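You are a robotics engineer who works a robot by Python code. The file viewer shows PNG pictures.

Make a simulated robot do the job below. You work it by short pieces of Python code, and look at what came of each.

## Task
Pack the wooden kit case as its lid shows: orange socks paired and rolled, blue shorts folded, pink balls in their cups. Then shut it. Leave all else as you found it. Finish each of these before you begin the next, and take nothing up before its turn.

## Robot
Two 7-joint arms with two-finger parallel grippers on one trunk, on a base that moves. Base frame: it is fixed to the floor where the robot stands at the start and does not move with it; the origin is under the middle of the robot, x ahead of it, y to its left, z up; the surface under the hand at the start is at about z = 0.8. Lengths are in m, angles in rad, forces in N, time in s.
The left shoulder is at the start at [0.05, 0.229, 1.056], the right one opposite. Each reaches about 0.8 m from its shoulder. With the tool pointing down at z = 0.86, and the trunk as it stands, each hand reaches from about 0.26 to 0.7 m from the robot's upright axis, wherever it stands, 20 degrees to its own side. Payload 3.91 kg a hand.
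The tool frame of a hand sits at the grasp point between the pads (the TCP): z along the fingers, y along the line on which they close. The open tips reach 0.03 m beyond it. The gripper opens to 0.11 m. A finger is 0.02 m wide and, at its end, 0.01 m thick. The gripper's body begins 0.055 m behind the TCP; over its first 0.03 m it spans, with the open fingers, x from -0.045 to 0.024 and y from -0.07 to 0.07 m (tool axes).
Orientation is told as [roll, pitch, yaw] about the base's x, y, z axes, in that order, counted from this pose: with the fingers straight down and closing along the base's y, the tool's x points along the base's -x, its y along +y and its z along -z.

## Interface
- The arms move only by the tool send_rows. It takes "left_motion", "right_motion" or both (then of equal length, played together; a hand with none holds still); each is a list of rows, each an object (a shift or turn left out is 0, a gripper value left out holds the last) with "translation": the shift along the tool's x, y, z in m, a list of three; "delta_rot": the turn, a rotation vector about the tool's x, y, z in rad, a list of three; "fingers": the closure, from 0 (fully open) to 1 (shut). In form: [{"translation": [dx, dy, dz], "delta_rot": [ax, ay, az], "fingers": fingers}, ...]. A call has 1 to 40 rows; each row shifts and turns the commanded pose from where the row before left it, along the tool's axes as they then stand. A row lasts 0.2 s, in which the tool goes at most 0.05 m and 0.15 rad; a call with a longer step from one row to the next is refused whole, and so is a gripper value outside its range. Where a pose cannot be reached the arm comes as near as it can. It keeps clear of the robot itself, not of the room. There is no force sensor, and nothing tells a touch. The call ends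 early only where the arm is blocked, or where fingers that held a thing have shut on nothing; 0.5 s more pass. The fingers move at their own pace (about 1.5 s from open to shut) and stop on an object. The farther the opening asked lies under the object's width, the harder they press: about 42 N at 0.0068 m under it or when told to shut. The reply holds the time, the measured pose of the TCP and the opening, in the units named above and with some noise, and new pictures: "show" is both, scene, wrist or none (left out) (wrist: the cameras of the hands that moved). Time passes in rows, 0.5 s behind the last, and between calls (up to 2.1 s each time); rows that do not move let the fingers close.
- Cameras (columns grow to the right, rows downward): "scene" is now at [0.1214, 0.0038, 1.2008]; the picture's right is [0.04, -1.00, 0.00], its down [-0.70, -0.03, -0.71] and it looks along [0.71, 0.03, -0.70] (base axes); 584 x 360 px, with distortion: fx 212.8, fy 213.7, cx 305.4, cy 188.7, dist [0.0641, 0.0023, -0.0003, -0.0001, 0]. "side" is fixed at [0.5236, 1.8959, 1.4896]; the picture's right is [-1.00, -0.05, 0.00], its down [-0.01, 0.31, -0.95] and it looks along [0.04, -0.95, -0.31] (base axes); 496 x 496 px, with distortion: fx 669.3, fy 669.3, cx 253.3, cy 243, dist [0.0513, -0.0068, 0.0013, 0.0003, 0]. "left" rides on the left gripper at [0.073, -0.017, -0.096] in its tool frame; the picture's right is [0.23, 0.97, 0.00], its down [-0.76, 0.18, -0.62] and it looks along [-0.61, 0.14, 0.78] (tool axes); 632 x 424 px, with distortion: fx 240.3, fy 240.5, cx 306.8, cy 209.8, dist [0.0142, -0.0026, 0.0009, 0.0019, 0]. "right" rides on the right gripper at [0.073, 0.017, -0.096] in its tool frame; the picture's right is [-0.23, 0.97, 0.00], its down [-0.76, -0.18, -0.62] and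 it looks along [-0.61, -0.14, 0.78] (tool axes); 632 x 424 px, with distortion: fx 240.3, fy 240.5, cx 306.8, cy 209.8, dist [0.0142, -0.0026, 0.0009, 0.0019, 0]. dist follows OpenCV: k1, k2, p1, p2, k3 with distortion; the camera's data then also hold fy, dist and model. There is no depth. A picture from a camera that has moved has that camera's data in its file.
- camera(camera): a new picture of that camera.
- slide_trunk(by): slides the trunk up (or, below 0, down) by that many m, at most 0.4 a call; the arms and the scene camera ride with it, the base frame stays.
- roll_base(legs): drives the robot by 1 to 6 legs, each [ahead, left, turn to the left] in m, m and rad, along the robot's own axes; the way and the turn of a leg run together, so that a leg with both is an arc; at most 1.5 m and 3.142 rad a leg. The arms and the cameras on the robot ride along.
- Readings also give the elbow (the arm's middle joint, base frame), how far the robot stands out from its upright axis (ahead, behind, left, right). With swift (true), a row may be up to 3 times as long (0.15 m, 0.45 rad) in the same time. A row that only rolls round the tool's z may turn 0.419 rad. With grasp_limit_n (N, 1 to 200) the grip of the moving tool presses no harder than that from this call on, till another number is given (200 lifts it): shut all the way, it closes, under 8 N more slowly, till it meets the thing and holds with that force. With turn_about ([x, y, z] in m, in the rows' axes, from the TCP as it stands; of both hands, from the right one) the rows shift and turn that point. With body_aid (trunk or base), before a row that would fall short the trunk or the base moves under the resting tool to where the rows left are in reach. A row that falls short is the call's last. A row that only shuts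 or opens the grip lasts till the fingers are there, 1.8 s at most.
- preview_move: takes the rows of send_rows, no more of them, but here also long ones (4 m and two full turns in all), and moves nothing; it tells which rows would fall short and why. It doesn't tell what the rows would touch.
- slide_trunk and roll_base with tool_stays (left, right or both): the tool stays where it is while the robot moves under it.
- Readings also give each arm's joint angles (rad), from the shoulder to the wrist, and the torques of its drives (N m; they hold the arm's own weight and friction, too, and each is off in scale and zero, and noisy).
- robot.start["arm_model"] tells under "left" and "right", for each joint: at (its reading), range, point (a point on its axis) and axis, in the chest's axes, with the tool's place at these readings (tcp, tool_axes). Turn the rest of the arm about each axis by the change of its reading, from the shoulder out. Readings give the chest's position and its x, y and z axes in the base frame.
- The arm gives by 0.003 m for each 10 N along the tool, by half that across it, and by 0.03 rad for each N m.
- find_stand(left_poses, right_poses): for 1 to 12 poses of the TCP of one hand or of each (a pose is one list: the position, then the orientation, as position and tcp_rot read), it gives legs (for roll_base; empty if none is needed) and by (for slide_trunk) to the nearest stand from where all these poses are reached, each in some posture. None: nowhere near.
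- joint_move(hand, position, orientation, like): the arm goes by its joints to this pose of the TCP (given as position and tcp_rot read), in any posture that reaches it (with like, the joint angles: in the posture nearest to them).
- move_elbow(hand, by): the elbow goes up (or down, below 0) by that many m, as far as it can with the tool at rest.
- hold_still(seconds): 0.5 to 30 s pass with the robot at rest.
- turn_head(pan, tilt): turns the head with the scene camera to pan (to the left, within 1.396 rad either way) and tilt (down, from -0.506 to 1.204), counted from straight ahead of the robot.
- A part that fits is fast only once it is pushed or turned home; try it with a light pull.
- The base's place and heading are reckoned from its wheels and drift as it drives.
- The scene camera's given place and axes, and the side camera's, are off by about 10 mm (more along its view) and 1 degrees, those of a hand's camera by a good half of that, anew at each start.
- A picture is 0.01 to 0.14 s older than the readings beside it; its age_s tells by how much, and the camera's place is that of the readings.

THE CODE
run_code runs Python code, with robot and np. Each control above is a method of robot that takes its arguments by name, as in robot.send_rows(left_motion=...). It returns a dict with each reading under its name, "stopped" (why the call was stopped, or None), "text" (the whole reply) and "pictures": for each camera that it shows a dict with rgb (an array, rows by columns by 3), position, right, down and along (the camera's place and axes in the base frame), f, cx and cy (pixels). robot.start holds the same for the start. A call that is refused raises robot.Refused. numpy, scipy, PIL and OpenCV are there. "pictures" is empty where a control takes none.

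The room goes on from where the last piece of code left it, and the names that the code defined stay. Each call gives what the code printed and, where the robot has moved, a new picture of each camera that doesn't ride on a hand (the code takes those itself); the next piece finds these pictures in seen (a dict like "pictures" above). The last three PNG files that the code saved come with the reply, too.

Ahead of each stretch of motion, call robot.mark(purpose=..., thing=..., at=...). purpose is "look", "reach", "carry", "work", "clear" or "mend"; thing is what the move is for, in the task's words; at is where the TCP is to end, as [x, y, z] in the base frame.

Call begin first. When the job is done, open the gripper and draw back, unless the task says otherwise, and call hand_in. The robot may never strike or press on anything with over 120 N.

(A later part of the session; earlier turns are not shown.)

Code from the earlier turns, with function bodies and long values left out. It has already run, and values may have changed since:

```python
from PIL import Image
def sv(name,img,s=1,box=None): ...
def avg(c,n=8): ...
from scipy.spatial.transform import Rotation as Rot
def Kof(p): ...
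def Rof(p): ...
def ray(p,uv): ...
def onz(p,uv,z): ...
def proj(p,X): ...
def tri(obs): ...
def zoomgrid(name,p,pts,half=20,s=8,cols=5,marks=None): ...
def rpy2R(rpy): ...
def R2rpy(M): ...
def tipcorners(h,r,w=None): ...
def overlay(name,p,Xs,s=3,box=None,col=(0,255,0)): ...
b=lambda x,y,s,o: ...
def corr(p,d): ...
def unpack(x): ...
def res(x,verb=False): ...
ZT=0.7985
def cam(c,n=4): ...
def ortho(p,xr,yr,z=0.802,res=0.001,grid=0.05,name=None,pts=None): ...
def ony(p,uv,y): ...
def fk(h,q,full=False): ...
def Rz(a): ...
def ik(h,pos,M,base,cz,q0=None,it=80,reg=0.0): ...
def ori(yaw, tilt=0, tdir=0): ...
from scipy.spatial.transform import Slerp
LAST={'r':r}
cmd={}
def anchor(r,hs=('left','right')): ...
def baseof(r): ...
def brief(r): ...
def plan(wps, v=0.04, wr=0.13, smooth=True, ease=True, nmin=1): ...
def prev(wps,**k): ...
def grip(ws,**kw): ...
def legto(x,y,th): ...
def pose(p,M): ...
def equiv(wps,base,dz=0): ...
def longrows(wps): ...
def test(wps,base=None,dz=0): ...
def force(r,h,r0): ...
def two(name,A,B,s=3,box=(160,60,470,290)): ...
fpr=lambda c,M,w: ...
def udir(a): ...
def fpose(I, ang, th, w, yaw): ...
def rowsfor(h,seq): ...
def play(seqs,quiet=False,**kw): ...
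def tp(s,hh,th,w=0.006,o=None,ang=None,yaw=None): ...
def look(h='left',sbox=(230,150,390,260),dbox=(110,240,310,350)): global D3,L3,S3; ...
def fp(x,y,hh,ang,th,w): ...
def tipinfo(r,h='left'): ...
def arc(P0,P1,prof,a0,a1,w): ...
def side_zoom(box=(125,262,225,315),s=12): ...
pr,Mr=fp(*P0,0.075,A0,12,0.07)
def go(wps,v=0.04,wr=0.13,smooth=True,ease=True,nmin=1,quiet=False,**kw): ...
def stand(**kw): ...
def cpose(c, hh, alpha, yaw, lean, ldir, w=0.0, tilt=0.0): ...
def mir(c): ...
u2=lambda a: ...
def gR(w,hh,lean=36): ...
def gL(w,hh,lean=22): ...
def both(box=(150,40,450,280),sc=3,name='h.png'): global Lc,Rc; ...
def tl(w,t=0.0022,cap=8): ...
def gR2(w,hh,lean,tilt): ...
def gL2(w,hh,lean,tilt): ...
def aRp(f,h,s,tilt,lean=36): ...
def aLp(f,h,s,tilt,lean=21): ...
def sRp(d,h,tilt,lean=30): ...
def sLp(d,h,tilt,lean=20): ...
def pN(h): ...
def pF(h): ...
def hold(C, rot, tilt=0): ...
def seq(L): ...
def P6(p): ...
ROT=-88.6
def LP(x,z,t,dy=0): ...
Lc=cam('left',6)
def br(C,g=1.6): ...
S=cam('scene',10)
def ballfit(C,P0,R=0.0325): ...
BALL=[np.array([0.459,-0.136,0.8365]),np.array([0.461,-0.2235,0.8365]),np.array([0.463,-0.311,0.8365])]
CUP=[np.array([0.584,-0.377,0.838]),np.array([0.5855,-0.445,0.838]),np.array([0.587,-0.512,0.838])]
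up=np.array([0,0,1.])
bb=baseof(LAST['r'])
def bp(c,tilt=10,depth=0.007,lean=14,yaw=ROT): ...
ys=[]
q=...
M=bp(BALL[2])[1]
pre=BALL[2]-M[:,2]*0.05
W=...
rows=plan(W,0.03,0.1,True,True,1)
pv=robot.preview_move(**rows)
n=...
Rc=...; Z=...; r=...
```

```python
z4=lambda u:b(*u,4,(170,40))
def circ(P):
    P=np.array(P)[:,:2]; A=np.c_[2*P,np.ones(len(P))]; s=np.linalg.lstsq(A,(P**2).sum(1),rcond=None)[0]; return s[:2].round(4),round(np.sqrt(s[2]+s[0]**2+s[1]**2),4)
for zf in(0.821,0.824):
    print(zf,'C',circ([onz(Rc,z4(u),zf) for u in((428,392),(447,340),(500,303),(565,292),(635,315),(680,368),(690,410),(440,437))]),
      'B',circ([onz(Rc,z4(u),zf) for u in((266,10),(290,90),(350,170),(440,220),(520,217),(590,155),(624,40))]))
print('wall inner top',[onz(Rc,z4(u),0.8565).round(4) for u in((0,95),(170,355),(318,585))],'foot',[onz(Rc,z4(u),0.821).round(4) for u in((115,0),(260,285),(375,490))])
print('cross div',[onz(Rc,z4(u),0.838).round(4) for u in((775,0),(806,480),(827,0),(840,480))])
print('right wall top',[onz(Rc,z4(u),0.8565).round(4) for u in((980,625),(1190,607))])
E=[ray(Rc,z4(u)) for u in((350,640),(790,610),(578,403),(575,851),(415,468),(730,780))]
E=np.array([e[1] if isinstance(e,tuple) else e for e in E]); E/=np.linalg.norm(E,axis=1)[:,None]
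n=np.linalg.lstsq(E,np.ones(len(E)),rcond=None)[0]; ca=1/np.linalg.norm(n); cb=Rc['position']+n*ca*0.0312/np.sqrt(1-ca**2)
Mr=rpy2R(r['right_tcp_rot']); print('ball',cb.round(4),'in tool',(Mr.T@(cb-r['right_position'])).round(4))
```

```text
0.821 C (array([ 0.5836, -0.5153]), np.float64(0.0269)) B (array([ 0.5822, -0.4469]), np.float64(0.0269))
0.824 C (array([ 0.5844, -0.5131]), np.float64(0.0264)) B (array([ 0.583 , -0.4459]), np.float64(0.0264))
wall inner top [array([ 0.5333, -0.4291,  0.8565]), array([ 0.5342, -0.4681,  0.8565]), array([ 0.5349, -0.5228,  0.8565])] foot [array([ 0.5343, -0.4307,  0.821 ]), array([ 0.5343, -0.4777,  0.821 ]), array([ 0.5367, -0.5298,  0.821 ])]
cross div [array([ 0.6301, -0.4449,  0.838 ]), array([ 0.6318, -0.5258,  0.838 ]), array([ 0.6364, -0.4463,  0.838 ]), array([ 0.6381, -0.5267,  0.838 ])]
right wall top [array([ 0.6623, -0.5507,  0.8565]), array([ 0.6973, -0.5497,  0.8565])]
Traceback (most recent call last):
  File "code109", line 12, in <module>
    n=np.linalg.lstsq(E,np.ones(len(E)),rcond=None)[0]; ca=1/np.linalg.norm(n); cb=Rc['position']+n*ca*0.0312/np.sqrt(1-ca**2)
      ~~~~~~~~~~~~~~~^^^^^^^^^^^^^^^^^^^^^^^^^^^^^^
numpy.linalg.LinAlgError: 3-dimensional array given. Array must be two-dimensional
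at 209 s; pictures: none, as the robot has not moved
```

```python
E=np.array([np.ravel(ray(Rc,z4(u))) for u in((350,640),(790,610),(578,403),(575,851),(415,468),(730,780))]); E/=np.linalg.norm(E,axis=1)[:,None]
n=np.linalg.lstsq(E,np.ones(len(E)),rcond=None)[0]; ca=1/np.linalg.norm(n); cb=Rc['position']+n*ca*0.0312/np.sqrt(1-ca**2)
Mr=rpy2R(r['right_tcp_rot']); seat=Mr.T@(cb-r['right_position']); print('ball',cb.round(4),'in tool',seat.round(4))
CUP=[np.array([0.5815,-0.378,0.8385]),np.array([0.583,-0.4465,0.8385]),np.array([0.5845,-0.5148,0.8385])]
if np.linalg.norm(seat-[0,0,0.022])<0.006:
    r0=LAST['r']
    r=go({'right':[bp(CUP[2]+[0,0,0.001],depth=0.008)]},v=0.015); print(force(r,'right',r0).round(1))
    Rc=cam('right',4); sv('r.png',br(Rc,1.3)['rgb'],4,(170,40,470,280))
    S=cam('scene',4); sv('s.png',br(S,1.3)['rgb'],8,(410,200,550,300))
```

```text
ball [ 0.5964 -0.4981  0.8946] in tool [-0.0008  0.0007  0.0238]
t 210.9 stopped None base [ 0.181  0.008 -0.089] chest [0.181 0.009 1.257]
 left: [0.5199 0.1702 0.9999] rpy [ 0.003 -0.002 -1.396] w 0.1099 q [ 1.71  0.94 -1.99  2.31  1.42 -1.29  0.07] tq [ 9.6 -0.6  5.4  0.   0.   0.   0. ] el [0.47 0.45 1.28] dev [-0.1  0.2 -0.1]
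 right: [ 0.5876 -0.5077  0.8628] rpy [-0.175 -0.241 -1.547] w 0.0617 q [ 1.14  1.   -1.62  1.24 -1.88  1.32 -1.33] tq [ 4.1  6.6  2.4 -1.3 -0.4  0.1 -0.1] el [ 0.35 -0.49  1.18] dev [-0.6  1.8  2.3]
[-0.9  3.7  6.9]
at 211 s; pictures: scene, side, r.png, s.png
```

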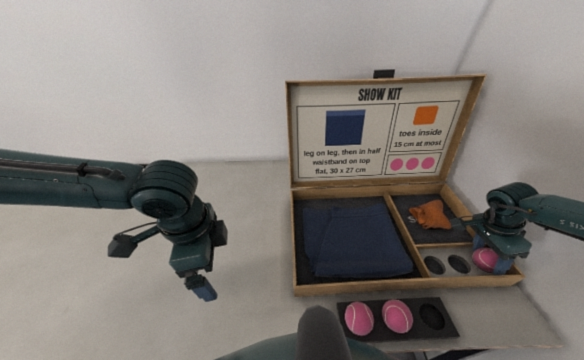

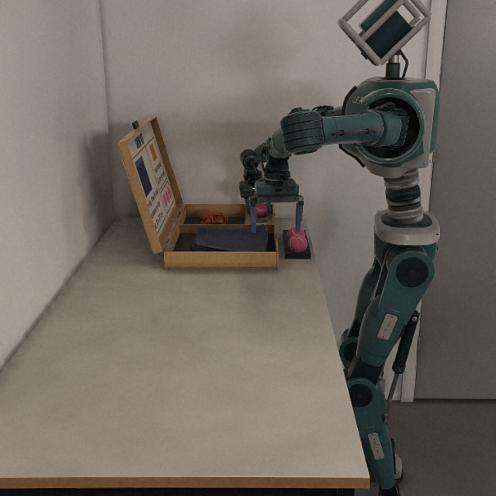

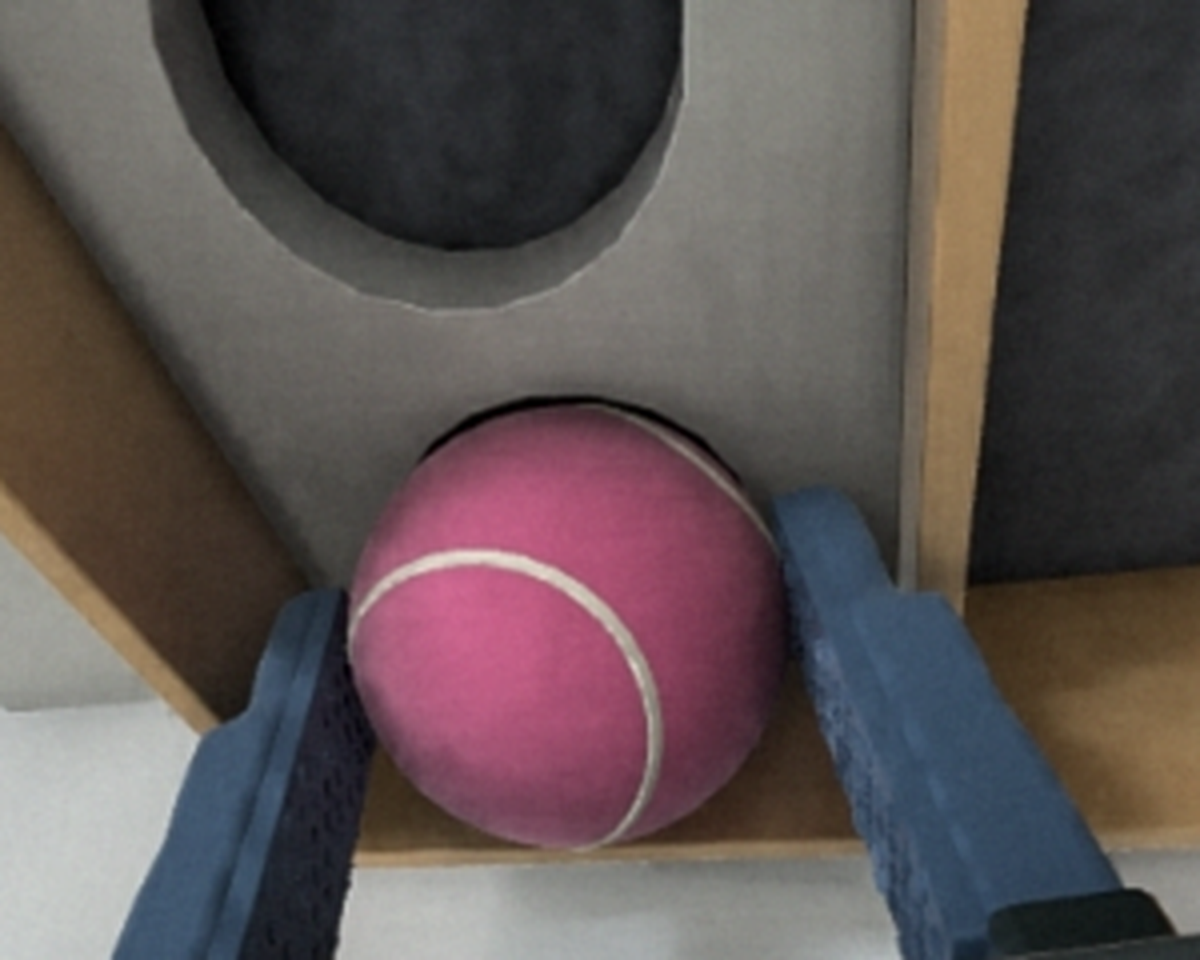

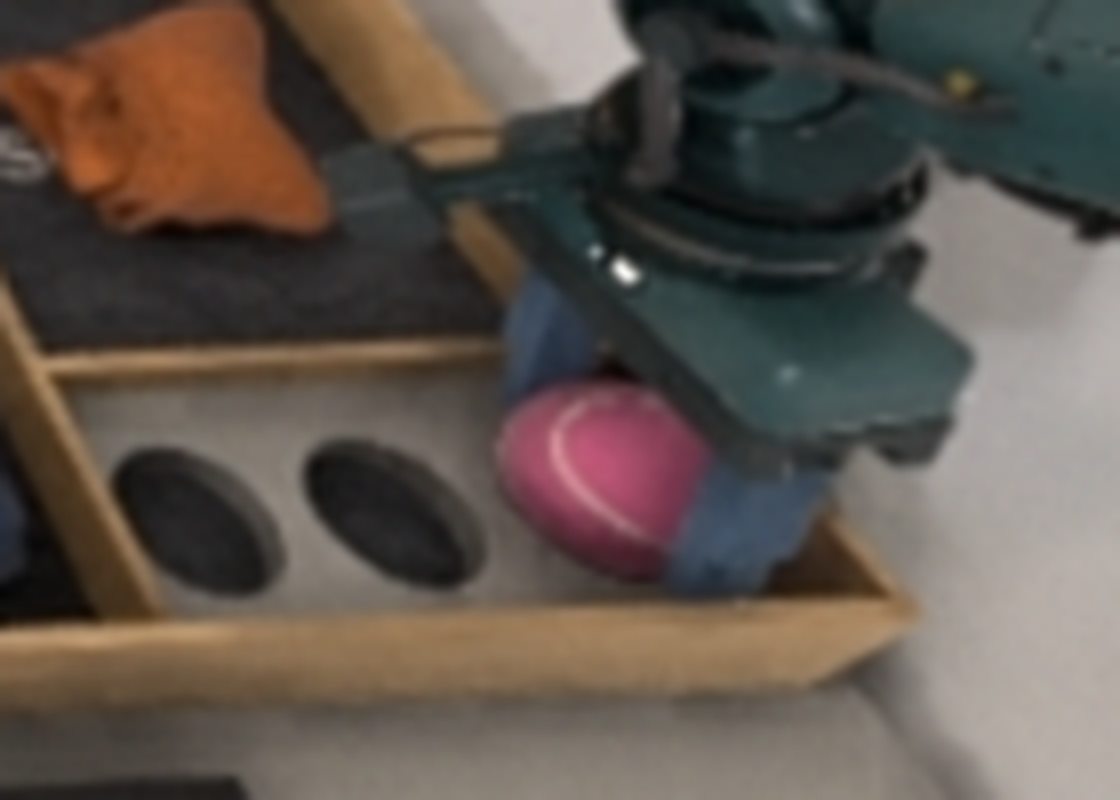

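```python
robot.mark(purpose='clear',thing='pink ball',at=list(bp(CUP[2]+Z*0.06,depth=0.008)[0]))
r=grip({'right':0.068})
Rc=cam('right',2); sv('r0.png',br(Rc,1.3)['rgb'],3,(170,40,470,280))
BALL[1]=np.array([0.461,-0.2230,0.8365])
robot.mark(purpose='reach',thing='pink ball',at=list(bp(BALL[1],depth=0.008)[0]))
pts=[(CUP[2]+Z*0.04,0.068),(np.array([0.575,-0.45,0.905]),0.078),(np.array([0.50,-0.27,0.905]),0.078),(BALL[1]+Z*0.045,0.078)]
r=go({'right':[(*bp(c,depth=0.008),w) for c,w in pts]},v=0.035)
Rc=cam('right',4); sv('r.png',Rc['rgb'],2)
a,al,n=ballfit(Rc,BALL[1]); t=(0.8365-Rc['position'][2])/a[2]; print((Rc['position']+t*a).round(4),'R',round(t*np.sin(al),4),n,t)
```

```text
t 211.5 stopped None base [ 0.181  0.008 -0.089] chest [0.181 0.009 1.257]
 left: [0.5199 0.1698 0.9997] rpy [ 0.003 -0.002 -1.396] w 0.1099 q [ 1.71  0.94 -1.99  2.31  1.42 -1.29  0.07] tq [10.  -0.7  5.   0.2  0.1 -0.   0.1] el [0.47 0.45 1.28] dev [-0.1 -0.2 -0.3]
 right: [ 0.5864 -0.5089  0.8615] rpy [-0.171 -0.239 -1.546] w 0.0672 q [ 1.14  1.01 -1.62  1.24 -1.88  1.32 -1.33] tq [ 5.3  6.4  2.8 -0.2 -0.4 -0.2  0. ] el [ 0.35 -0.49  1.18] dev [-1.8  0.6  1. ]
t 214.5 stopped None base [ 0.181  0.008 -0.089] chest [0.181 0.009 1.258]
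 left: [0.5203 0.1695 0.9998] rpy [ 0.003 -0.002 -1.396] w 0.1099 q [ 1.71  0.94 -1.99  2.31  1.42 -1.29  0.07] tq [ 9.9 -0.3  5.3  0.7  0.1  0.   0. ] el [0.47 0.45 1.28] dev [ 0.3 -0.5 -0.2]
 right: [ 0.4712 -0.2062  0.9004] rpy [-0.174 -0.246 -1.544] w 0.0782 q [ 1.1   0.74 -1.66  2.06 -1.98  1.67 -0.28] tq [ 4.8  3.3  3.2  2.5 -0.   0.4 -0. ] el [ 0.41 -0.44  1.15] dev [-1.   0.6 -0.1]
[ 0.4606 -0.2211  0.8365] R 0.0295 72 0.1749159977156972
at 215 s; pictures: scene, side, r0.png, r.png
```

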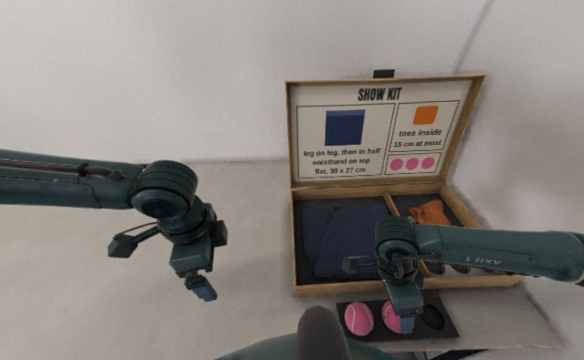

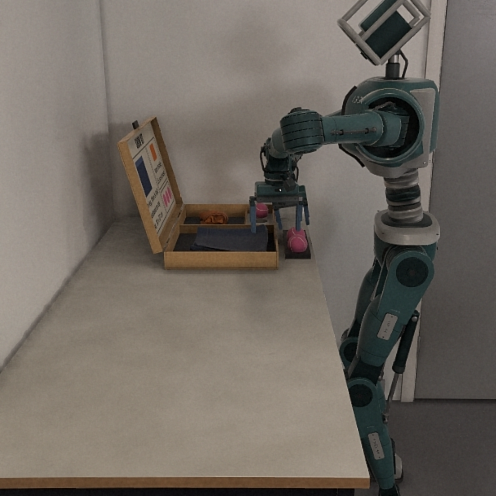

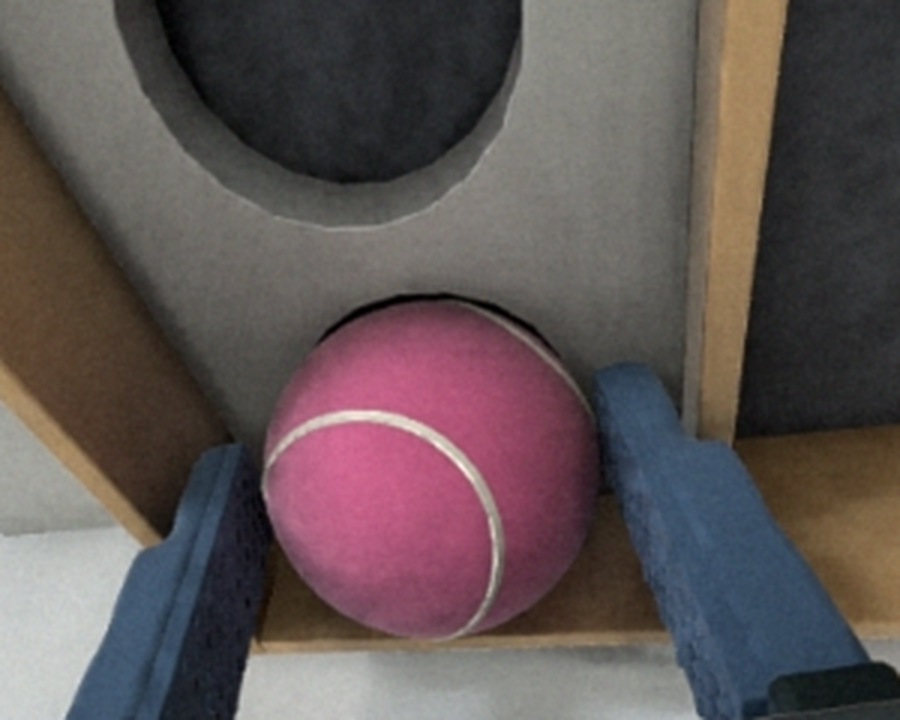

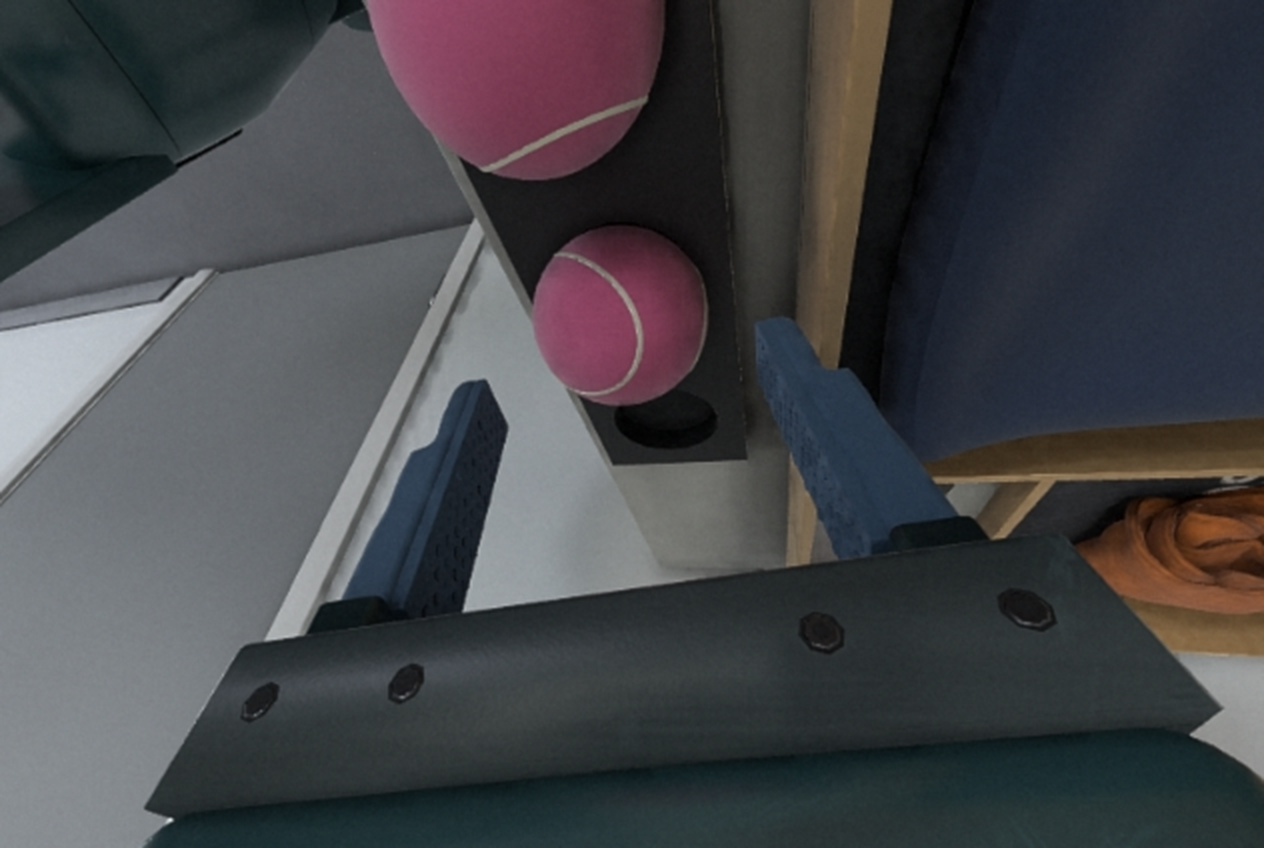

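```python
def ferry(k,mid):
    r=go({'right':[(*bp(BALL[k],depth=0.008),0.076)]},v=0.02,quiet=True)
    r=grip({'right':0.0})
    if r['right_grip_width']<0.055: return False
    tgt=CUP[k]+[0.0008,0.001,0.003]
    robot.mark(purpose='carry',thing='pink ball',at=list(bp(tgt,depth=0.008)[0]))
    pts=[BALL[k]+Z*0.035]+[np.array(m) for m in mid]+[tgt+Z*0.045]
    r0=go({'right':[bp(c,depth=0.008) for c in pts]},v=0.03,quiet=True)
    if r0['stopped'] or r0['right_grip_width']<0.055: brief(r0); return False
    r=go({'right':[bp(tgt,depth=0.008)]},v=0.015); print(force(r,'right',r0).round(1))
    global Rc,S
    Rc=cam('right',4); sv('r.png',br(Rc,1.3)['rgb'],3,(170,40,470,280))
    S=cam('scene',4); sv('s.png',br(S,1.3)['rgb'],6,(390,200,550,300))
    return True
BALL[1]=np.array([0.4610,-0.2212,0.8365])
print(ferry(1,[(0.492,-0.25,0.905),(0.562,-0.385,0.912)]))
```

```text
t 217.3 stopped None base [ 0.181  0.008 -0.089] chest [0.181 0.009 1.258]
 left: [0.5202 0.1695 0.9998] rpy [ 0.003 -0.002 -1.396] w 0.1099 q [ 1.71  0.94 -1.99  2.31  1.42 -1.29  0.07] tq [10.1 -0.5  5.2  0.4  0.  -0.   0. ] el [0.47 0.45 1.28] dev [ 0.2 -0.5 -0.2]
 right: [ 0.4636 -0.2156  0.8575] rpy [-0.174 -0.246 -1.544] w 0.0617 q [ 1.03  0.75 -1.72  2.   -2.08  1.58 -0.31] tq [ 5.2  3.   3.1  3.  -0.1  0.4 -0. ] el [ 0.4  -0.44  1.13] dev [-1.1  0.3 -0. ]
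t 221.7 stopped None base [ 0.181  0.008 -0.089] chest [0.181 0.009 1.257]
 left: [0.5202 0.1696 0.9999] rpy [ 0.003 -0.002 -1.396] w 0.1099 q [ 1.71  0.94 -1.99  2.31  1.42 -1.29  0.07] tq [ 9.7 -0.6  5.5  0.4  0.1  0.   0. ] el [0.47 0.45 1.28] dev [ 0.2 -0.4 -0.1]
 right: [ 0.5866 -0.4401  0.8633] rpy [-0.176 -0.246 -1.545] w 0.0614 q [ 1.14  0.96 -1.63  1.41 -1.92  1.39 -1.12] tq [ 5.3  5.7  3.5  0.1 -0.3  0.2 -0. ] el [ 0.36 -0.48  1.18] dev [-0.9  0.1  0.8]
[1.4 1.6 0.5]
True
at 222 s; pictures: scene, side, r.png, s.png
```

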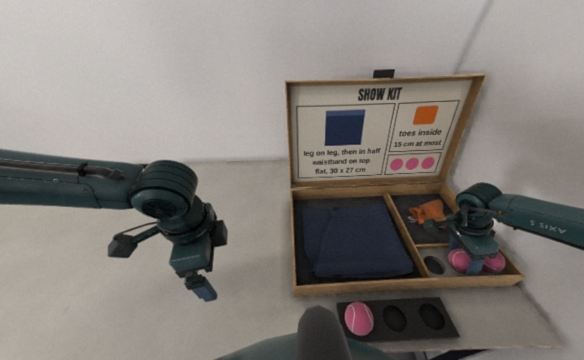

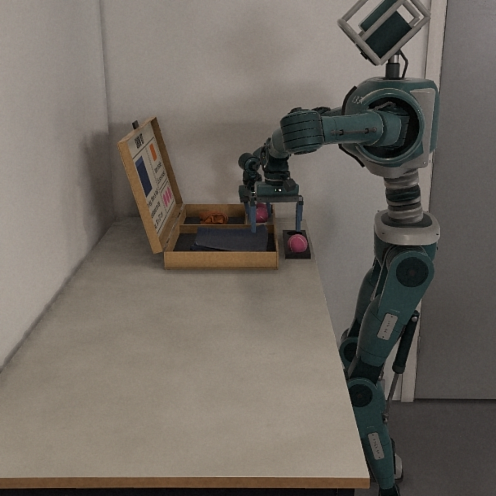

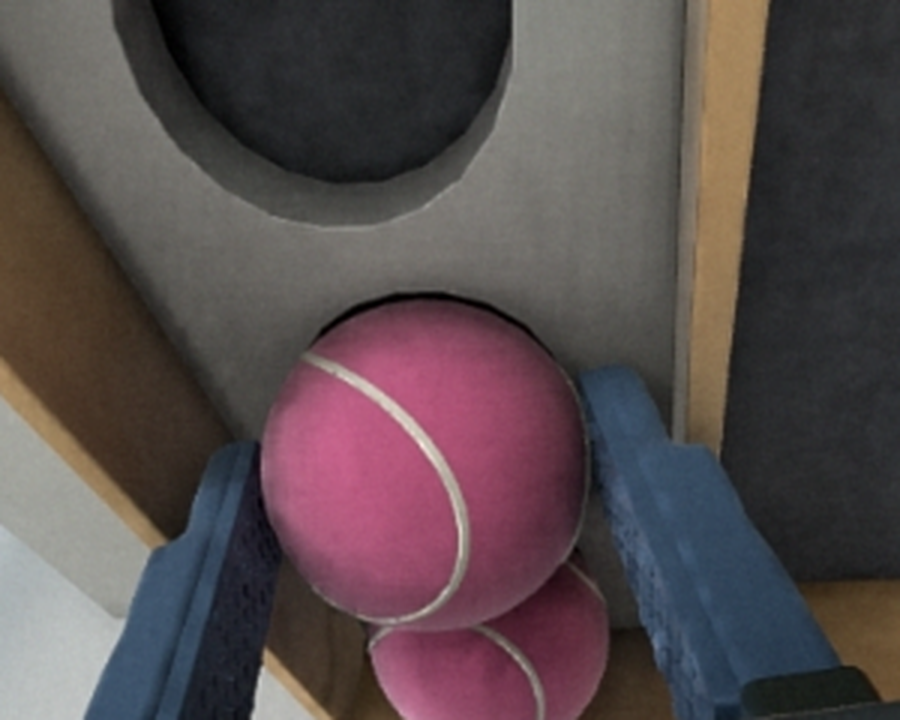

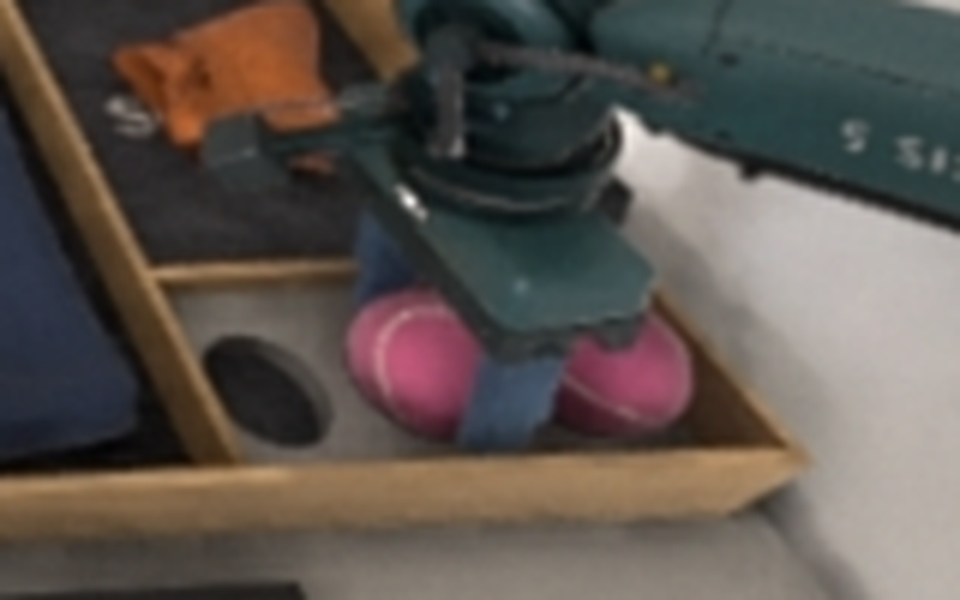

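```python
robot.mark(purpose='clear',thing='pink ball',at=list(bp(CUP[1]+Z*0.045,depth=0.008)[0]))
r=grip({'right':0.068})
BALL[0]=np.array([0.4585,-0.1325,0.8365])
robot.mark(purpose='reach',thing='pink ball',at=list(bp(BALL[0],depth=0.008)[0]))
pts=[(CUP[1]+Z*0.043,0.068),(np.array([0.572,-0.375,0.905]),0.078),(np.array([0.495,-0.18,0.905]),0.078),(BALL[0]+Z*0.045,0.078)]
r=go({'right':[(*bp(c,depth=0.008),w) for c,w in pts]},v=0.035)
Rc=cam('right',4); sv('r0.png',Rc['rgb'],1)
a,al,n=ballfit(Rc,BALL[0]); t=(0.8365-Rc['position'][2])/a[2]; c=Rc['position']+t*a; print(c.round(4),'R',round(t*np.sin(al),4),n,t)
if not r['stopped'] and np.linalg.norm(c-BALL[0])<0.006:
    BALL[0]=c+[0.0004,0,0]
    print(ferry(0,[(0.489,-0.162,0.905),(0.56,-0.315,0.913)]))
```

```text
t 222.4 stopped None base [ 0.181  0.008 -0.089] chest [0.181 0.009 1.257]
 left: [0.5201 0.1696 0.9997] rpy [ 0.003 -0.002 -1.396] w 0.1099 q [ 1.71  0.94 -1.99  2.31  1.42 -1.29  0.07] tq [ 9.6 -1.   5.4 -0.   0.2  0.   0. ] el [0.47 0.45 1.28] dev [ 0.1 -0.4 -0.3]
 right: [ 0.5861 -0.4401  0.862 ] rpy [-0.174 -0.246 -1.545] w 0.0674 q [ 1.14  0.96 -1.63  1.41 -1.92  1.39 -1.12] tq [ 6.7  6.   3.8  0.7 -0.2  0.3  0. ] el [ 0.36 -0.48  1.17] dev [-1.4  0.1 -0.5]
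t 225.7 stopped None base [ 0.181  0.008 -0.089] chest [0.181 0.009 1.258]
 left: [0.5203 0.1695 0.9998] rpy [ 0.003 -0.002 -1.396] w 0.1099 q [ 1.71  0.94 -1.99  2.31  1.42 -1.29  0.07] tq [ 9.7 -0.4  5.  -0.1  0.1  0.1 -0. ] el [0.47 0.45 1.28] dev [ 0.3 -0.5 -0.2]
 right: [ 0.4691 -0.1165  0.9004] rpy [-0.176 -0.243 -1.545] w 0.0785 q [ 1.09  0.45 -1.66  1.96 -1.94  1.73 -0.11] tq [ 5.7  1.   3.5  2.8  0.   0.3 -0. ] el [ 0.45 -0.36  1.12] dev [-0.6 -0.2 -0.1]
[ 0.4584 -0.1315  0.8365] R 0.0297 72 0.17501875290487492
t 228.5 stopped None base [ 0.181  0.008 -0.089] chest [0.181 0.009 1.258]
 left: [0.5203 0.1695 0.9998] rpy [ 0.003 -0.002 -1.396] w 0.1099 q [ 1.71  0.94 -1.99  2.31  1.42 -1.29  0.07] tq [ 9.4 -0.7  5.   0.   0.   0.  -0. ] el [0.47 0.45 1.28] dev [ 0.3 -0.5 -0.2]
 right: [ 0.462 -0.126  0.857] rpy [-0.178 -0.243 -1.545] w 0.0617 q [ 1.02  0.47 -1.72  1.91 -2.04  1.64 -0.14] tq [5.4 0.9 3.1 3.1 0.  0.4 0. ] el [ 0.44 -0.37  1.11] dev [-0.4  0.1 -0.5]
t 233.0 stopped None base [ 0.181  0.008 -0.089] chest [0.181 0.009 1.258]
 left: [0.5202 0.1696 0.9998] rpy [ 0.003 -0.002 -1.396] w 0.1099 q [ 1.71  0.94 -1.99  2.31  1.42 -1.29  0.07] tq [ 9.6 -0.5  4.9  0.4  0.1 -0.   0. ] el [0.47 0.45 1.28] dev [ 0.2 -0.4 -0.2]
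 right: [ 0.5848 -0.3709  0.8628] rpy [-0.173 -0.244 -1.546] w 0.0617 q [ 1.13  0.88 -1.62  1.52 -1.96  1.45 -0.94] tq [ 5.9  4.7  3.2  1.  -0.2  0.5  0. ] el [ 0.38 -0.47  1.16] dev [-1.2  0.8  0.3]
[1.4 1.8 0.9]
True
at 233 s; pictures: scene, side, r0.png, r.png, s.png
```

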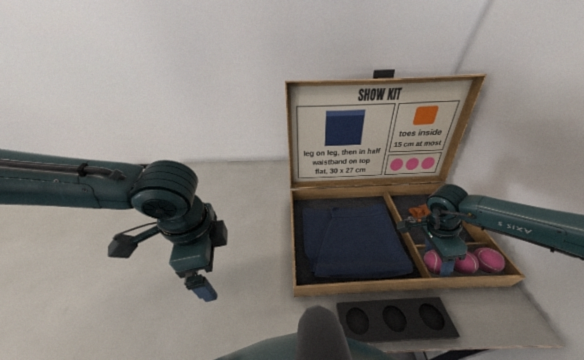

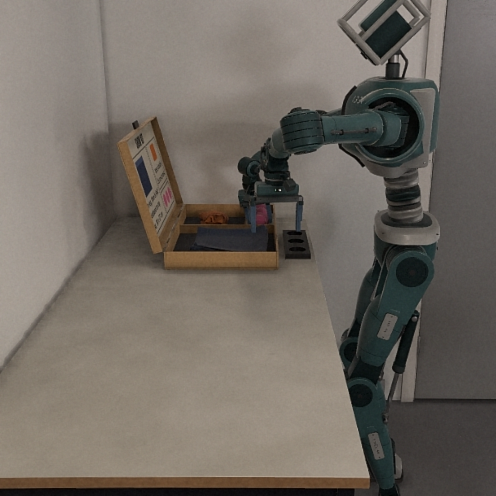

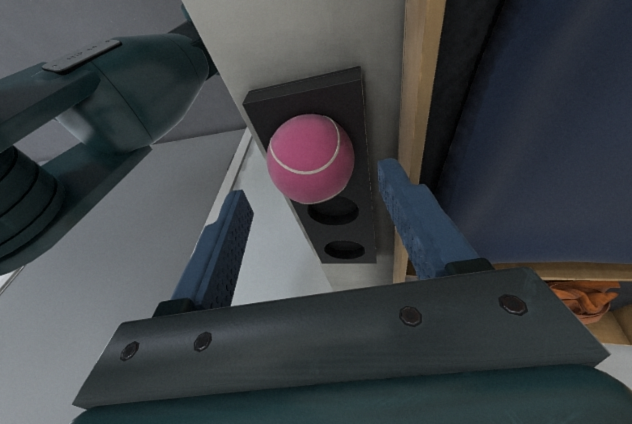

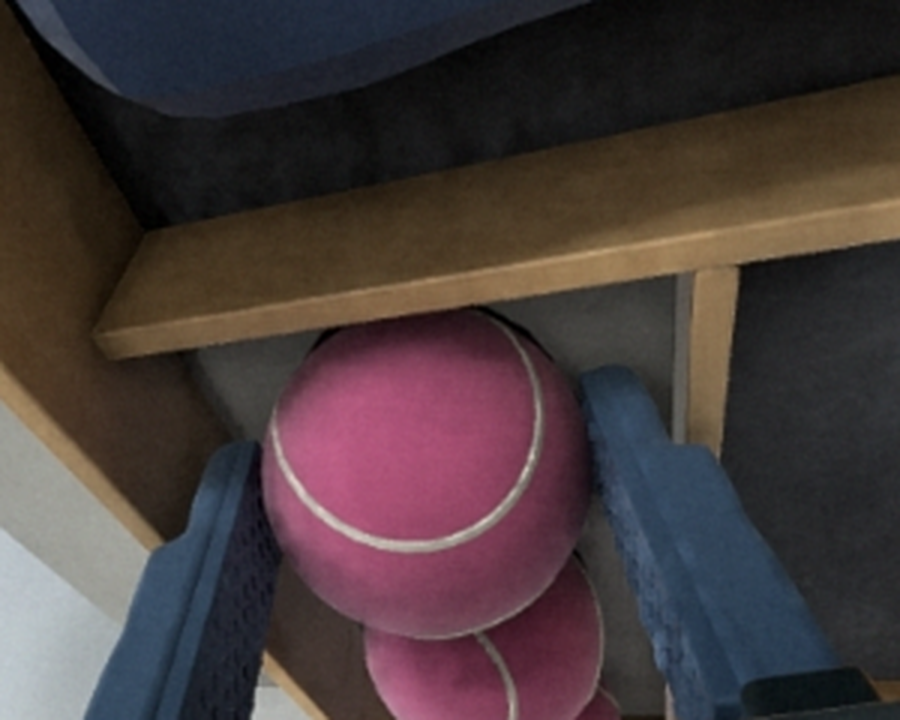

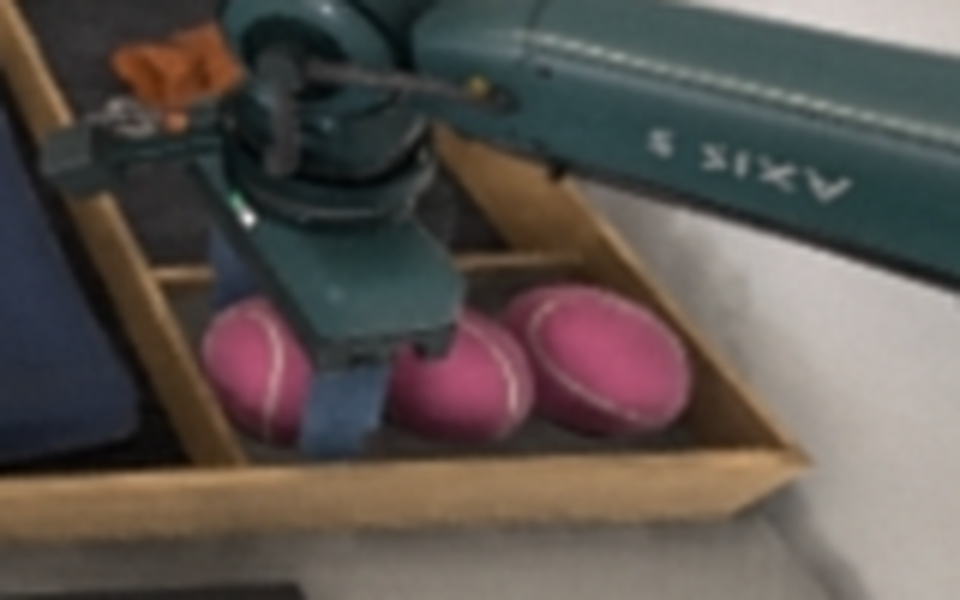

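```python
S=cam('scene',10); D=cam('side',10)
A=Image.fromarray(br(S,1.3)['rgb']).crop((275,60,505,210)).resize((1150,750),Image.LANCZOS); A.save('s.png')
sv('d.png',br(D,1.6)['rgb'],7,(110,110,210,275))
```

```text
at 233 s; pictures: s.png, d.png
```

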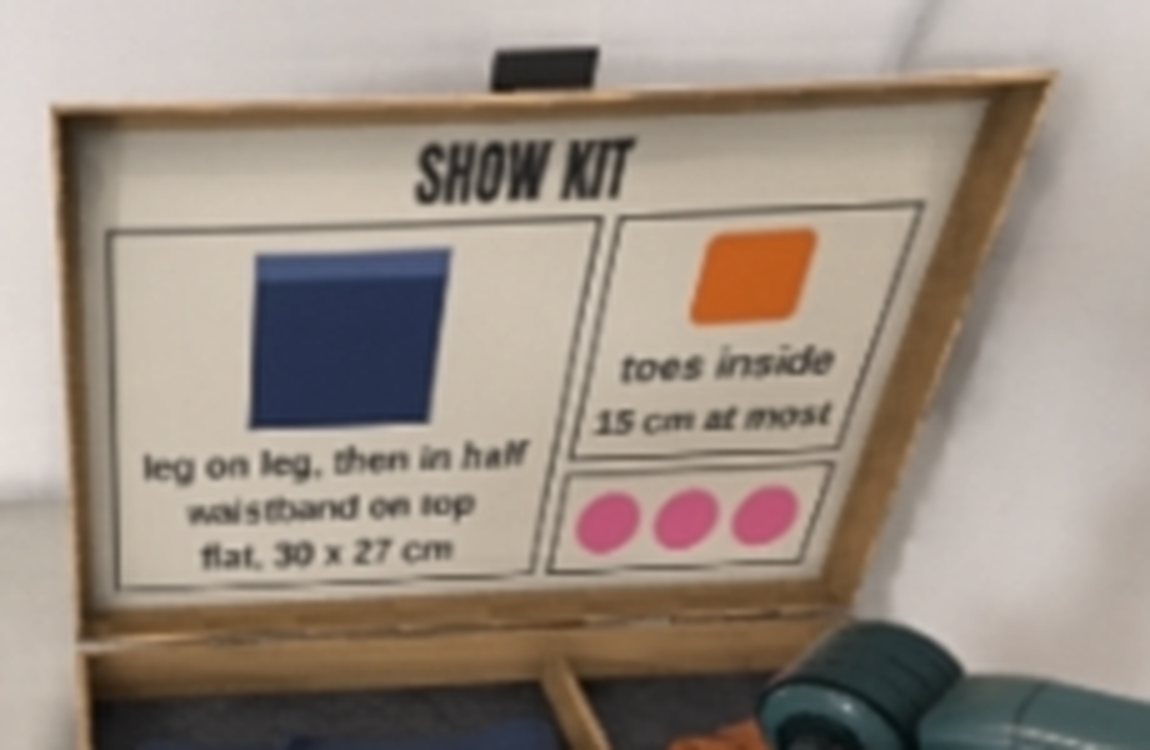

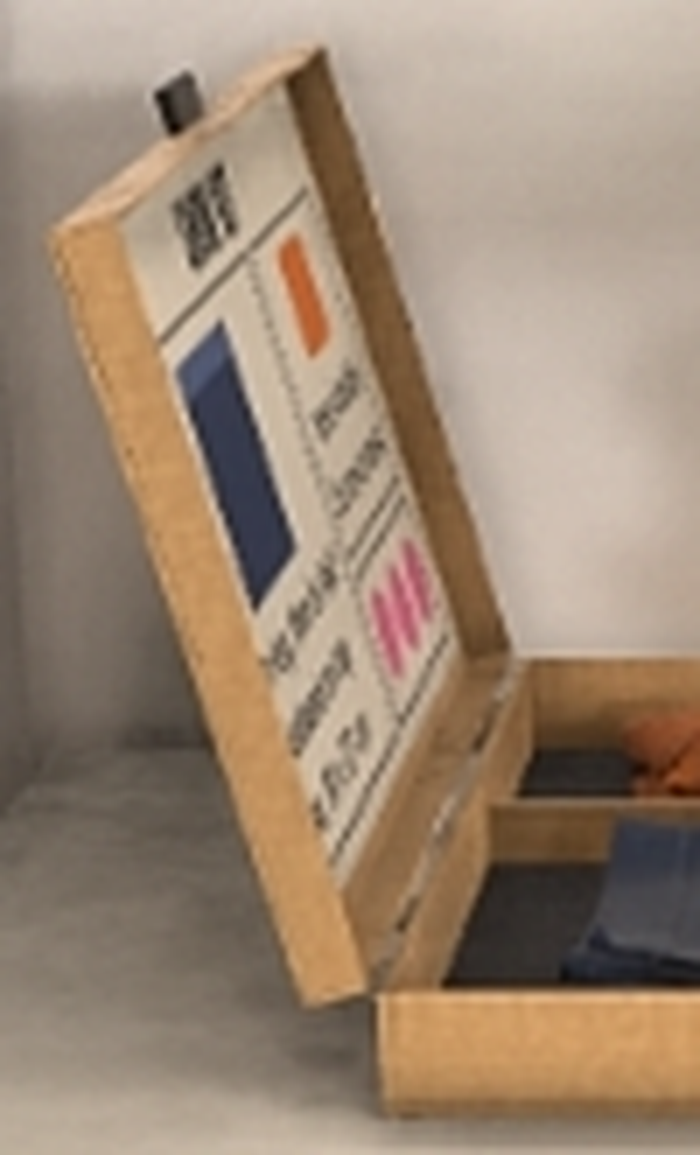

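```python
zs=lambda u:b(*u,5,(275,60)); zd=lambda u:b(*u,7,(110,110))
T=lambda us,ud:tri([(S,zs(us)),(D,zd(ud))])
for nm,us,ud in[('lid TL rim',(50,103),(114,212)),('lid TR rim',(1058,69),(322,44)),('lid BL rim',(78,640),(368,990)),('tab L',(495,51),(158,96)),('tab R',(600,46),(189,72))]:
    print(nm,T(us,ud))
for nm,u in[('lid TL back',(48,232)),('lid BL back',(304,1006)),('case BL top',(376,994))]: print(nm,ony(D,zd(u),0.023).round(4))
for nm,u in[('tab tip back',(153,98)),('tab tip front',(164,94)),('tab low back',(170,135)),('tab low front',(180,133))]: print(nm,ony(D,zd(u),-0.231).round(4))
```

```text
lid TL rim (array([0.9477, 0.0239, 1.1866]), [array([ 0. , -0.3]), array([0.1, 0.2])])
lid TR rim (array([ 0.9644, -0.5474,  1.1838]), [array([-0.2,  0.5]), array([-0. , -0.3])])
lid BL rim (array([0.8606, 0.021 , 0.8578]), [array([0. , 0.1]), array([ 0. , -0.1])])
tab L (array([ 0.9826, -0.2311,  1.199 ]), [array([0. , 0.1]), array([ 0. , -0.1])])
tab R (array([ 0.9801, -0.29  ,  1.2015]), [array([ 0.1, -0.1]), array([0.1, 0.1])])
lid TL back [0.9753 0.023  1.1789]
lid BL back [0.8877 0.023  0.8509]
case BL top [0.8568 0.023  0.8566]
tab tip back [ 0.9849 -0.231   1.1978]
tab tip front [ 0.9798 -0.231   1.1996]
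tab low back [ 0.9781 -0.231   1.1812]
tab low front [ 0.9735 -0.231   1.1821]
at 233 s; pictures: none, as the robot has not moved
```

```python
CY=1.5  # case yaw, deg
HG=np.array([0.8665,-0.263,0.8575]); ex=udir(CY); 
def lidpt(th,rho,n):
    t=np.radians(th); er=ex*np.sin(t)+up*np.cos(t); en=ex*np.cos(t)-up*np.sin(t)
    return HG+rho*er+n*en
print(lidpt(14.8,0.359,0.022),lidpt(-90,0.359,0.022))
def lp(th,pitch,camtop=True,back=0.0,rho=0.3555,dep=0.006):
    M=ori(CY+(180 if camtop else 0),90-pitch,CY)
    return lidpt(th,rho,0.022)-M[:,2]*(0.03-dep+back),M
bb=baseof(LAST['r']); qn=np.array(LAST['r']['right_joint angles'])
def sim(q,poses,base=bb,cz=1.258,pr=True):
    out=[]
    for p in poses:
        q,e,el=ik('right',*p,base,cz,q); out.append(q)
        if pr: print('  ',p[0].round(3),q.round(2),round(e,4),el.round(3))
    return out
def interp(a,b_,n): 
    s=Slerp([0,1],Rot.from_matrix([a[1],b_[1]])); return [(a[0]+(b_[0]-a[0])*t,s(t).as_matrix()) for t in np.linspace(0,1,n+1)[1:]]
for top in(True,False):
    print('camtop',top)
    a=bp(CUP[0]+Z*0.08); q=sim(qn,[a]+interp(a,lp(14.8,35,top,0.05),8),pr=False)[-1]
    sim(q,[lp(t,35,top) for t in(14.8,0,-20,-40,-55,-70,-80,-90)])
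    print(' elbow down')
    q,e,el=ik('right',*lp(14.8,35,top,0.05),bb,1.258,[1.2,0.1,-0.3,0.9,-0.3,1.0,0.5 if top else -2.5]); print(q.round(2),e,el)
    sim(q,[lp(t,35,top) for t in(14.8,0,-20,-40,-55,-70,-80,-90)])
```

```text
[ 0.9794 -0.26    1.199 ] [ 0.5076 -0.2724  0.8795]
camtop True
   [ 0.959 -0.261  1.209] [ 1.56  0.23 -1.16  0.56 -2.12  0.83  0.23] 0.0001 [ 0.51  -0.304  1.264]
   [ 0.869 -0.263  1.227] [ 1.5   0.6  -1.19  1.29 -2.24  1.06  0.6 ] 0.0 [ 0.462 -0.406  1.247]
   [ 0.746 -0.266  1.213] [ 1.42  0.92 -1.17  1.9  -2.28  1.21  0.87] 0.0 [ 0.39  -0.476  1.235]
   [ 0.635 -0.269  1.158] [ 1.25  1.2  -1.19  2.34 -2.42  1.2   1.1 ] 0.0 [ 0.308 -0.517  1.225]
   [ 0.568 -0.271  1.093] [ 1.2   1.37 -1.44  2.49 -2.68  1.06  1.28] 0.0149 [ 0.26  -0.529  1.231]
   [ 0.52  -0.272  1.014] [-0.4   0.42  0.07  2.49 -2.84  1.08  0.2 ] 0.0195 [ 0.107 -0.342  0.99 ]
   [ 0.501 -0.273  0.955] [-0.58  0.1   0.14  2.46 -2.84  0.94 -0.16] 0.0 [ 0.056 -0.243  0.989]
   [ 0.491 -0.273  0.893] [-0.65  0.09  0.11  2.29 -2.82  0.7  -0.22] 0.0002 [ 0.038 -0.24   1.   ]
 elbow down
[ 1.7   0.45 -1.5   0.95 -1.97  0.86  0.51] 9.269868024440988e-06 [ 0.4836 -0.3662  1.2965]
   [ 0.959 -0.261  1.209] [ 1.64  0.25 -1.46  0.56 -1.86  0.76  0.27] 0.0001 [ 0.508 -0.309  1.282]
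   [ 0.869 -0.263  1.227] [ 1.71  0.63 -1.55  1.29 -2.07  0.91  0.72] 0.0 [ 0.454 -0.413  1.296]
   [ 0.746 -0.266  1.213] [ 1.73  0.96 -1.57  1.9  -2.21  1.05  1.  ] 0.0 [ 0.38  -0.482  1.29 ]
   [ 0.635 -0.269  1.158] [ 1.65  1.23 -1.62  2.34 -2.41  1.11  1.22] 0.0 [ 0.307 -0.519  1.266]
   [ 0.568 -0.271  1.093] [ 1.59  1.36 -1.85  2.49 -2.7   1.03  1.37] 0.0149 [ 0.266 -0.529  1.254]
   [ 0.52  -0.272  1.014] [-0.4   0.42  0.07  2.49 -2.84  1.08  0.2 ] 0.0195 [ 0.107 -0.342  0.99 ]
   [ 0.501 -0.273  0.955] [-0.58  0.1   0.14  2.46 -2.84  0.94 -0.16] 0.0 [ 0.056 -0.243  0.989]
   [ 0.491 -0.273  0.893] [-0.65  0.09  0.11  2.29 -2.82  0.7  -0.22] 0.0002 [ 0.038 -0.24   1.   ]
camtop False
   [ 0.959 -0.261  1.209] [ 1.63  0.25 -1.43  0.56 -1.9   0.77 -2.87] 0.0001 [ 0.508 -0.308  1.28 ]
   [ 0.869 -0.263  1.227] [ 1.69  0.63 -1.51  1.29 -2.09  0.93 -2.43] 0.0 [ 0.455 -0.413  1.289]
   [ 0.746 -0.266  1.213] [ 1.69  0.96 -1.52  1.9  -2.21  1.07 -2.15] 0.0 [ 0.381 -0.482  1.283]
   [ 0.635 -0.269  1.158] [ 1.6   1.23 -1.56  2.34 -2.41  1.12 -1.94] 0.0 [ 0.307 -0.519  1.261]
   [ 0.568 -0.271  1.093] [ 1.55  1.36 -1.8   2.49 -2.7   1.03 -1.79] 0.0149 [ 0.265 -0.53   1.251]
   [ 0.52  -0.272  1.014] [-0.4   0.42  0.07  2.49 -2.84  1.08 -2.95] 0.0195 [ 0.107 -0.342  0.99 ]
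   [ 0.501 -0.273  0.955] [-0.61  0.41  0.09  2.45 -2.84  0.86 -2.98] 0.0113 [ 0.054 -0.335  1.013]
   [ 0.491 -0.273  0.893] [-0.66  0.44  0.03  2.27 -2.84  0.62 -2.98] 0.0183 [ 0.042 -0.342  1.025]
 elbow down
[ 1.59  0.43 -1.25  0.95 -2.13  0.96 -2.69] 3.4907318210753855e-06 [ 0.4882 -0.3618  1.2693]
   [ 0.959 -0.261  1.209] [ 1.58  0.24 -1.23  0.56 -2.06  0.82 -2.9 ] 0.0001 [ 0.51  -0.306  1.268]
   [ 0.869 -0.263  1.227] [ 1.55  0.61 -1.27  1.29 -2.2   1.02 -2.51] 0.0 [ 0.46  -0.409  1.258]
   [ 0.746 -0.266  1.213] [ 1.49  0.93 -1.26  1.9  -2.26  1.17 -2.24] 0.0 [ 0.387 -0.479  1.248]
   [ 0.635 -0.269  1.158] [ 1.35  1.22 -1.29  2.34 -2.42  1.18 -2.01] 0.0 [ 0.308 -0.518  1.235]
   [ 0.568 -0.271  1.093] [ 1.3   1.37 -1.55  2.49 -2.68  1.05 -1.84] 0.0149 [ 0.261 -0.529  1.237]
   [ 0.52  -0.272  1.014] [-0.4   0.42  0.07  2.49 -2.84  1.08 -2.95] 0.0195 [ 0.107 -0.342  0.99 ]
   [ 0.501 -0.273  0.955] [-0.61  0.41  0.09  2.45 -2.84  0.86 -2.98] 0.0113 [ 0.054 -0.335  1.013]
   [ 0.491 -0.273  0.893] [-0.66  0.44  0.03  2.27 -2.84  0.62 -2.98] 0.0183 [ 0.042 -0.342  1.025]
at 233 s; pictures: none, as the robot has not moved
```

```python
PIT=lambda th:float(np.interp(-th,[-14.8,0,20,40,55,70,90],[40,47,62,76,82,82,80]))
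TH=[14.8,7,0,-10,-20,-30,-40,-50,-60,-70,-80,-90]
app=[bp(CUP[0]+Z*0.05,depth=0.008),(np.array([0.66,-0.325,1.07]),ori(-125,14,CY)),(np.array([0.81,-0.275,1.225]),ori(-168,40,CY)),lp(14.8,40,True,0.045)]
P=[]; a=cmd['right']
for w in app: P+=interp(a,w,3); a=w
qs=sim(qn,P)
print(); qs=sim(qs[-1],[lp(t,PIT(t)) for t in TH])
```

```text
[ 0.589 -0.368  0.877] [ 1.15  0.88 -1.61  1.54 -1.94  1.49 -0.93] 0.0 [ 0.382 -0.467  1.171]
   [ 0.591 -0.364  0.892] [ 1.18  0.89 -1.6   1.56 -1.92  1.52 -0.93] 0.0 [ 0.383 -0.468  1.176]
   [ 0.594 -0.361  0.907] [ 1.2   0.89 -1.59  1.58 -1.91  1.56 -0.92] 0.0 [ 0.385 -0.469  1.181]
   [ 0.616 -0.349  0.962] [ 1.26  0.95 -1.48  1.66 -1.85  1.54 -0.73] 0.0 [ 0.374 -0.481  1.199]
   [ 0.638 -0.337  1.016] [ 1.31  0.99 -1.39  1.73 -1.81  1.51 -0.53] 0.0 [ 0.367 -0.488  1.213]
   [ 0.66  -0.325  1.07 ] [ 1.36  1.01 -1.31  1.77 -1.81  1.47 -0.31] 0.0 [ 0.365 -0.491  1.226]
   [ 0.71  -0.308  1.122] [ 1.43  0.92 -1.25  1.67 -1.83  1.44 -0.09] 0.0001 [ 0.39  -0.476  1.235]
   [ 0.76  -0.292  1.173] [ 1.49  0.81 -1.2   1.55 -1.91  1.4   0.14] 0.0001 [ 0.418 -0.454  1.247]
   [ 0.81  -0.275  1.225] [ 1.56  0.67 -1.18  1.39 -2.03  1.35  0.38] 0.0001 [ 0.448 -0.424  1.262]
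   [ 0.849 -0.27   1.23 ] [ 1.56  0.57 -1.18  1.22 -2.07  1.26  0.37] 0.0 [ 0.466 -0.4    1.264]
   [ 0.887 -0.266  1.235] [ 1.58  0.46 -1.17  1.02 -2.1   1.16  0.35] 0.0001 [ 0.483 -0.371  1.268]
   [ 0.926 -0.261  1.24 ] [ 1.6   0.33 -1.16  0.77 -2.11  1.04  0.31] 0.0002 [ 0.5   -0.333  1.275]

   [ 0.96  -0.261  1.211] [ 1.64  0.08 -1.11  0.24 -2.03  0.87  0.02] 0.0001 [ 0.517 -0.259  1.289]
   [ 0.914 -0.262  1.224] [ 1.59  0.35 -1.17  0.81 -2.09  1.1   0.32] 0.0002 [ 0.498 -0.34   1.271]
   [ 0.872 -0.263  1.231] [ 1.58  0.48 -1.16  1.07 -2.08  1.24  0.43] 0.0002 [ 0.481 -0.375  1.268]
   [ 0.813 -0.264  1.231] [ 1.58  0.59 -1.15  1.3  -2.    1.45  0.52] 0.0001 [ 0.462 -0.405  1.268]
   [ 0.754 -0.266  1.22 ] [ 1.56  0.69 -1.14  1.49 -1.91  1.6   0.6 ] 0.0 [ 0.443 -0.429  1.264]
   [ 0.699 -0.267  1.199] [ 1.52  0.78 -1.12  1.67 -1.82  1.71  0.69] 0.0 [ 0.423 -0.45   1.256]
   [ 0.649 -0.269  1.167] [ 1.46  0.87 -1.13  1.82 -1.73  1.77  0.77] 0.0 [ 0.403 -0.467  1.243]
   [ 0.604 -0.27   1.126] [ 1.37  0.96 -1.14  1.98 -1.71  1.75  0.84] 0.0 [ 0.377 -0.484  1.228]
   [ 0.566 -0.271  1.078] [ 1.26  1.05 -1.18  2.12 -1.75  1.67  0.9 ] 0.0001 [ 0.349 -0.498  1.214]
   [ 0.537 -0.272  1.024] [ 1.13  1.13 -1.24  2.22 -1.87  1.54  0.94] 0.0001 [ 0.323 -0.507  1.2  ]
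   [ 0.517 -0.272  0.965] [ 0.99  1.16 -1.33  2.25 -2.06  1.39  0.97] 0.0001 [ 0.305 -0.51   1.185]
   [ 0.507 -0.272  0.903] [ 0.87  1.14 -1.41  2.18 -2.24  1.25  1.  ] 0.0001 [ 0.3   -0.506  1.165]
at 233 s; pictures: none, as the robot has not moved
```

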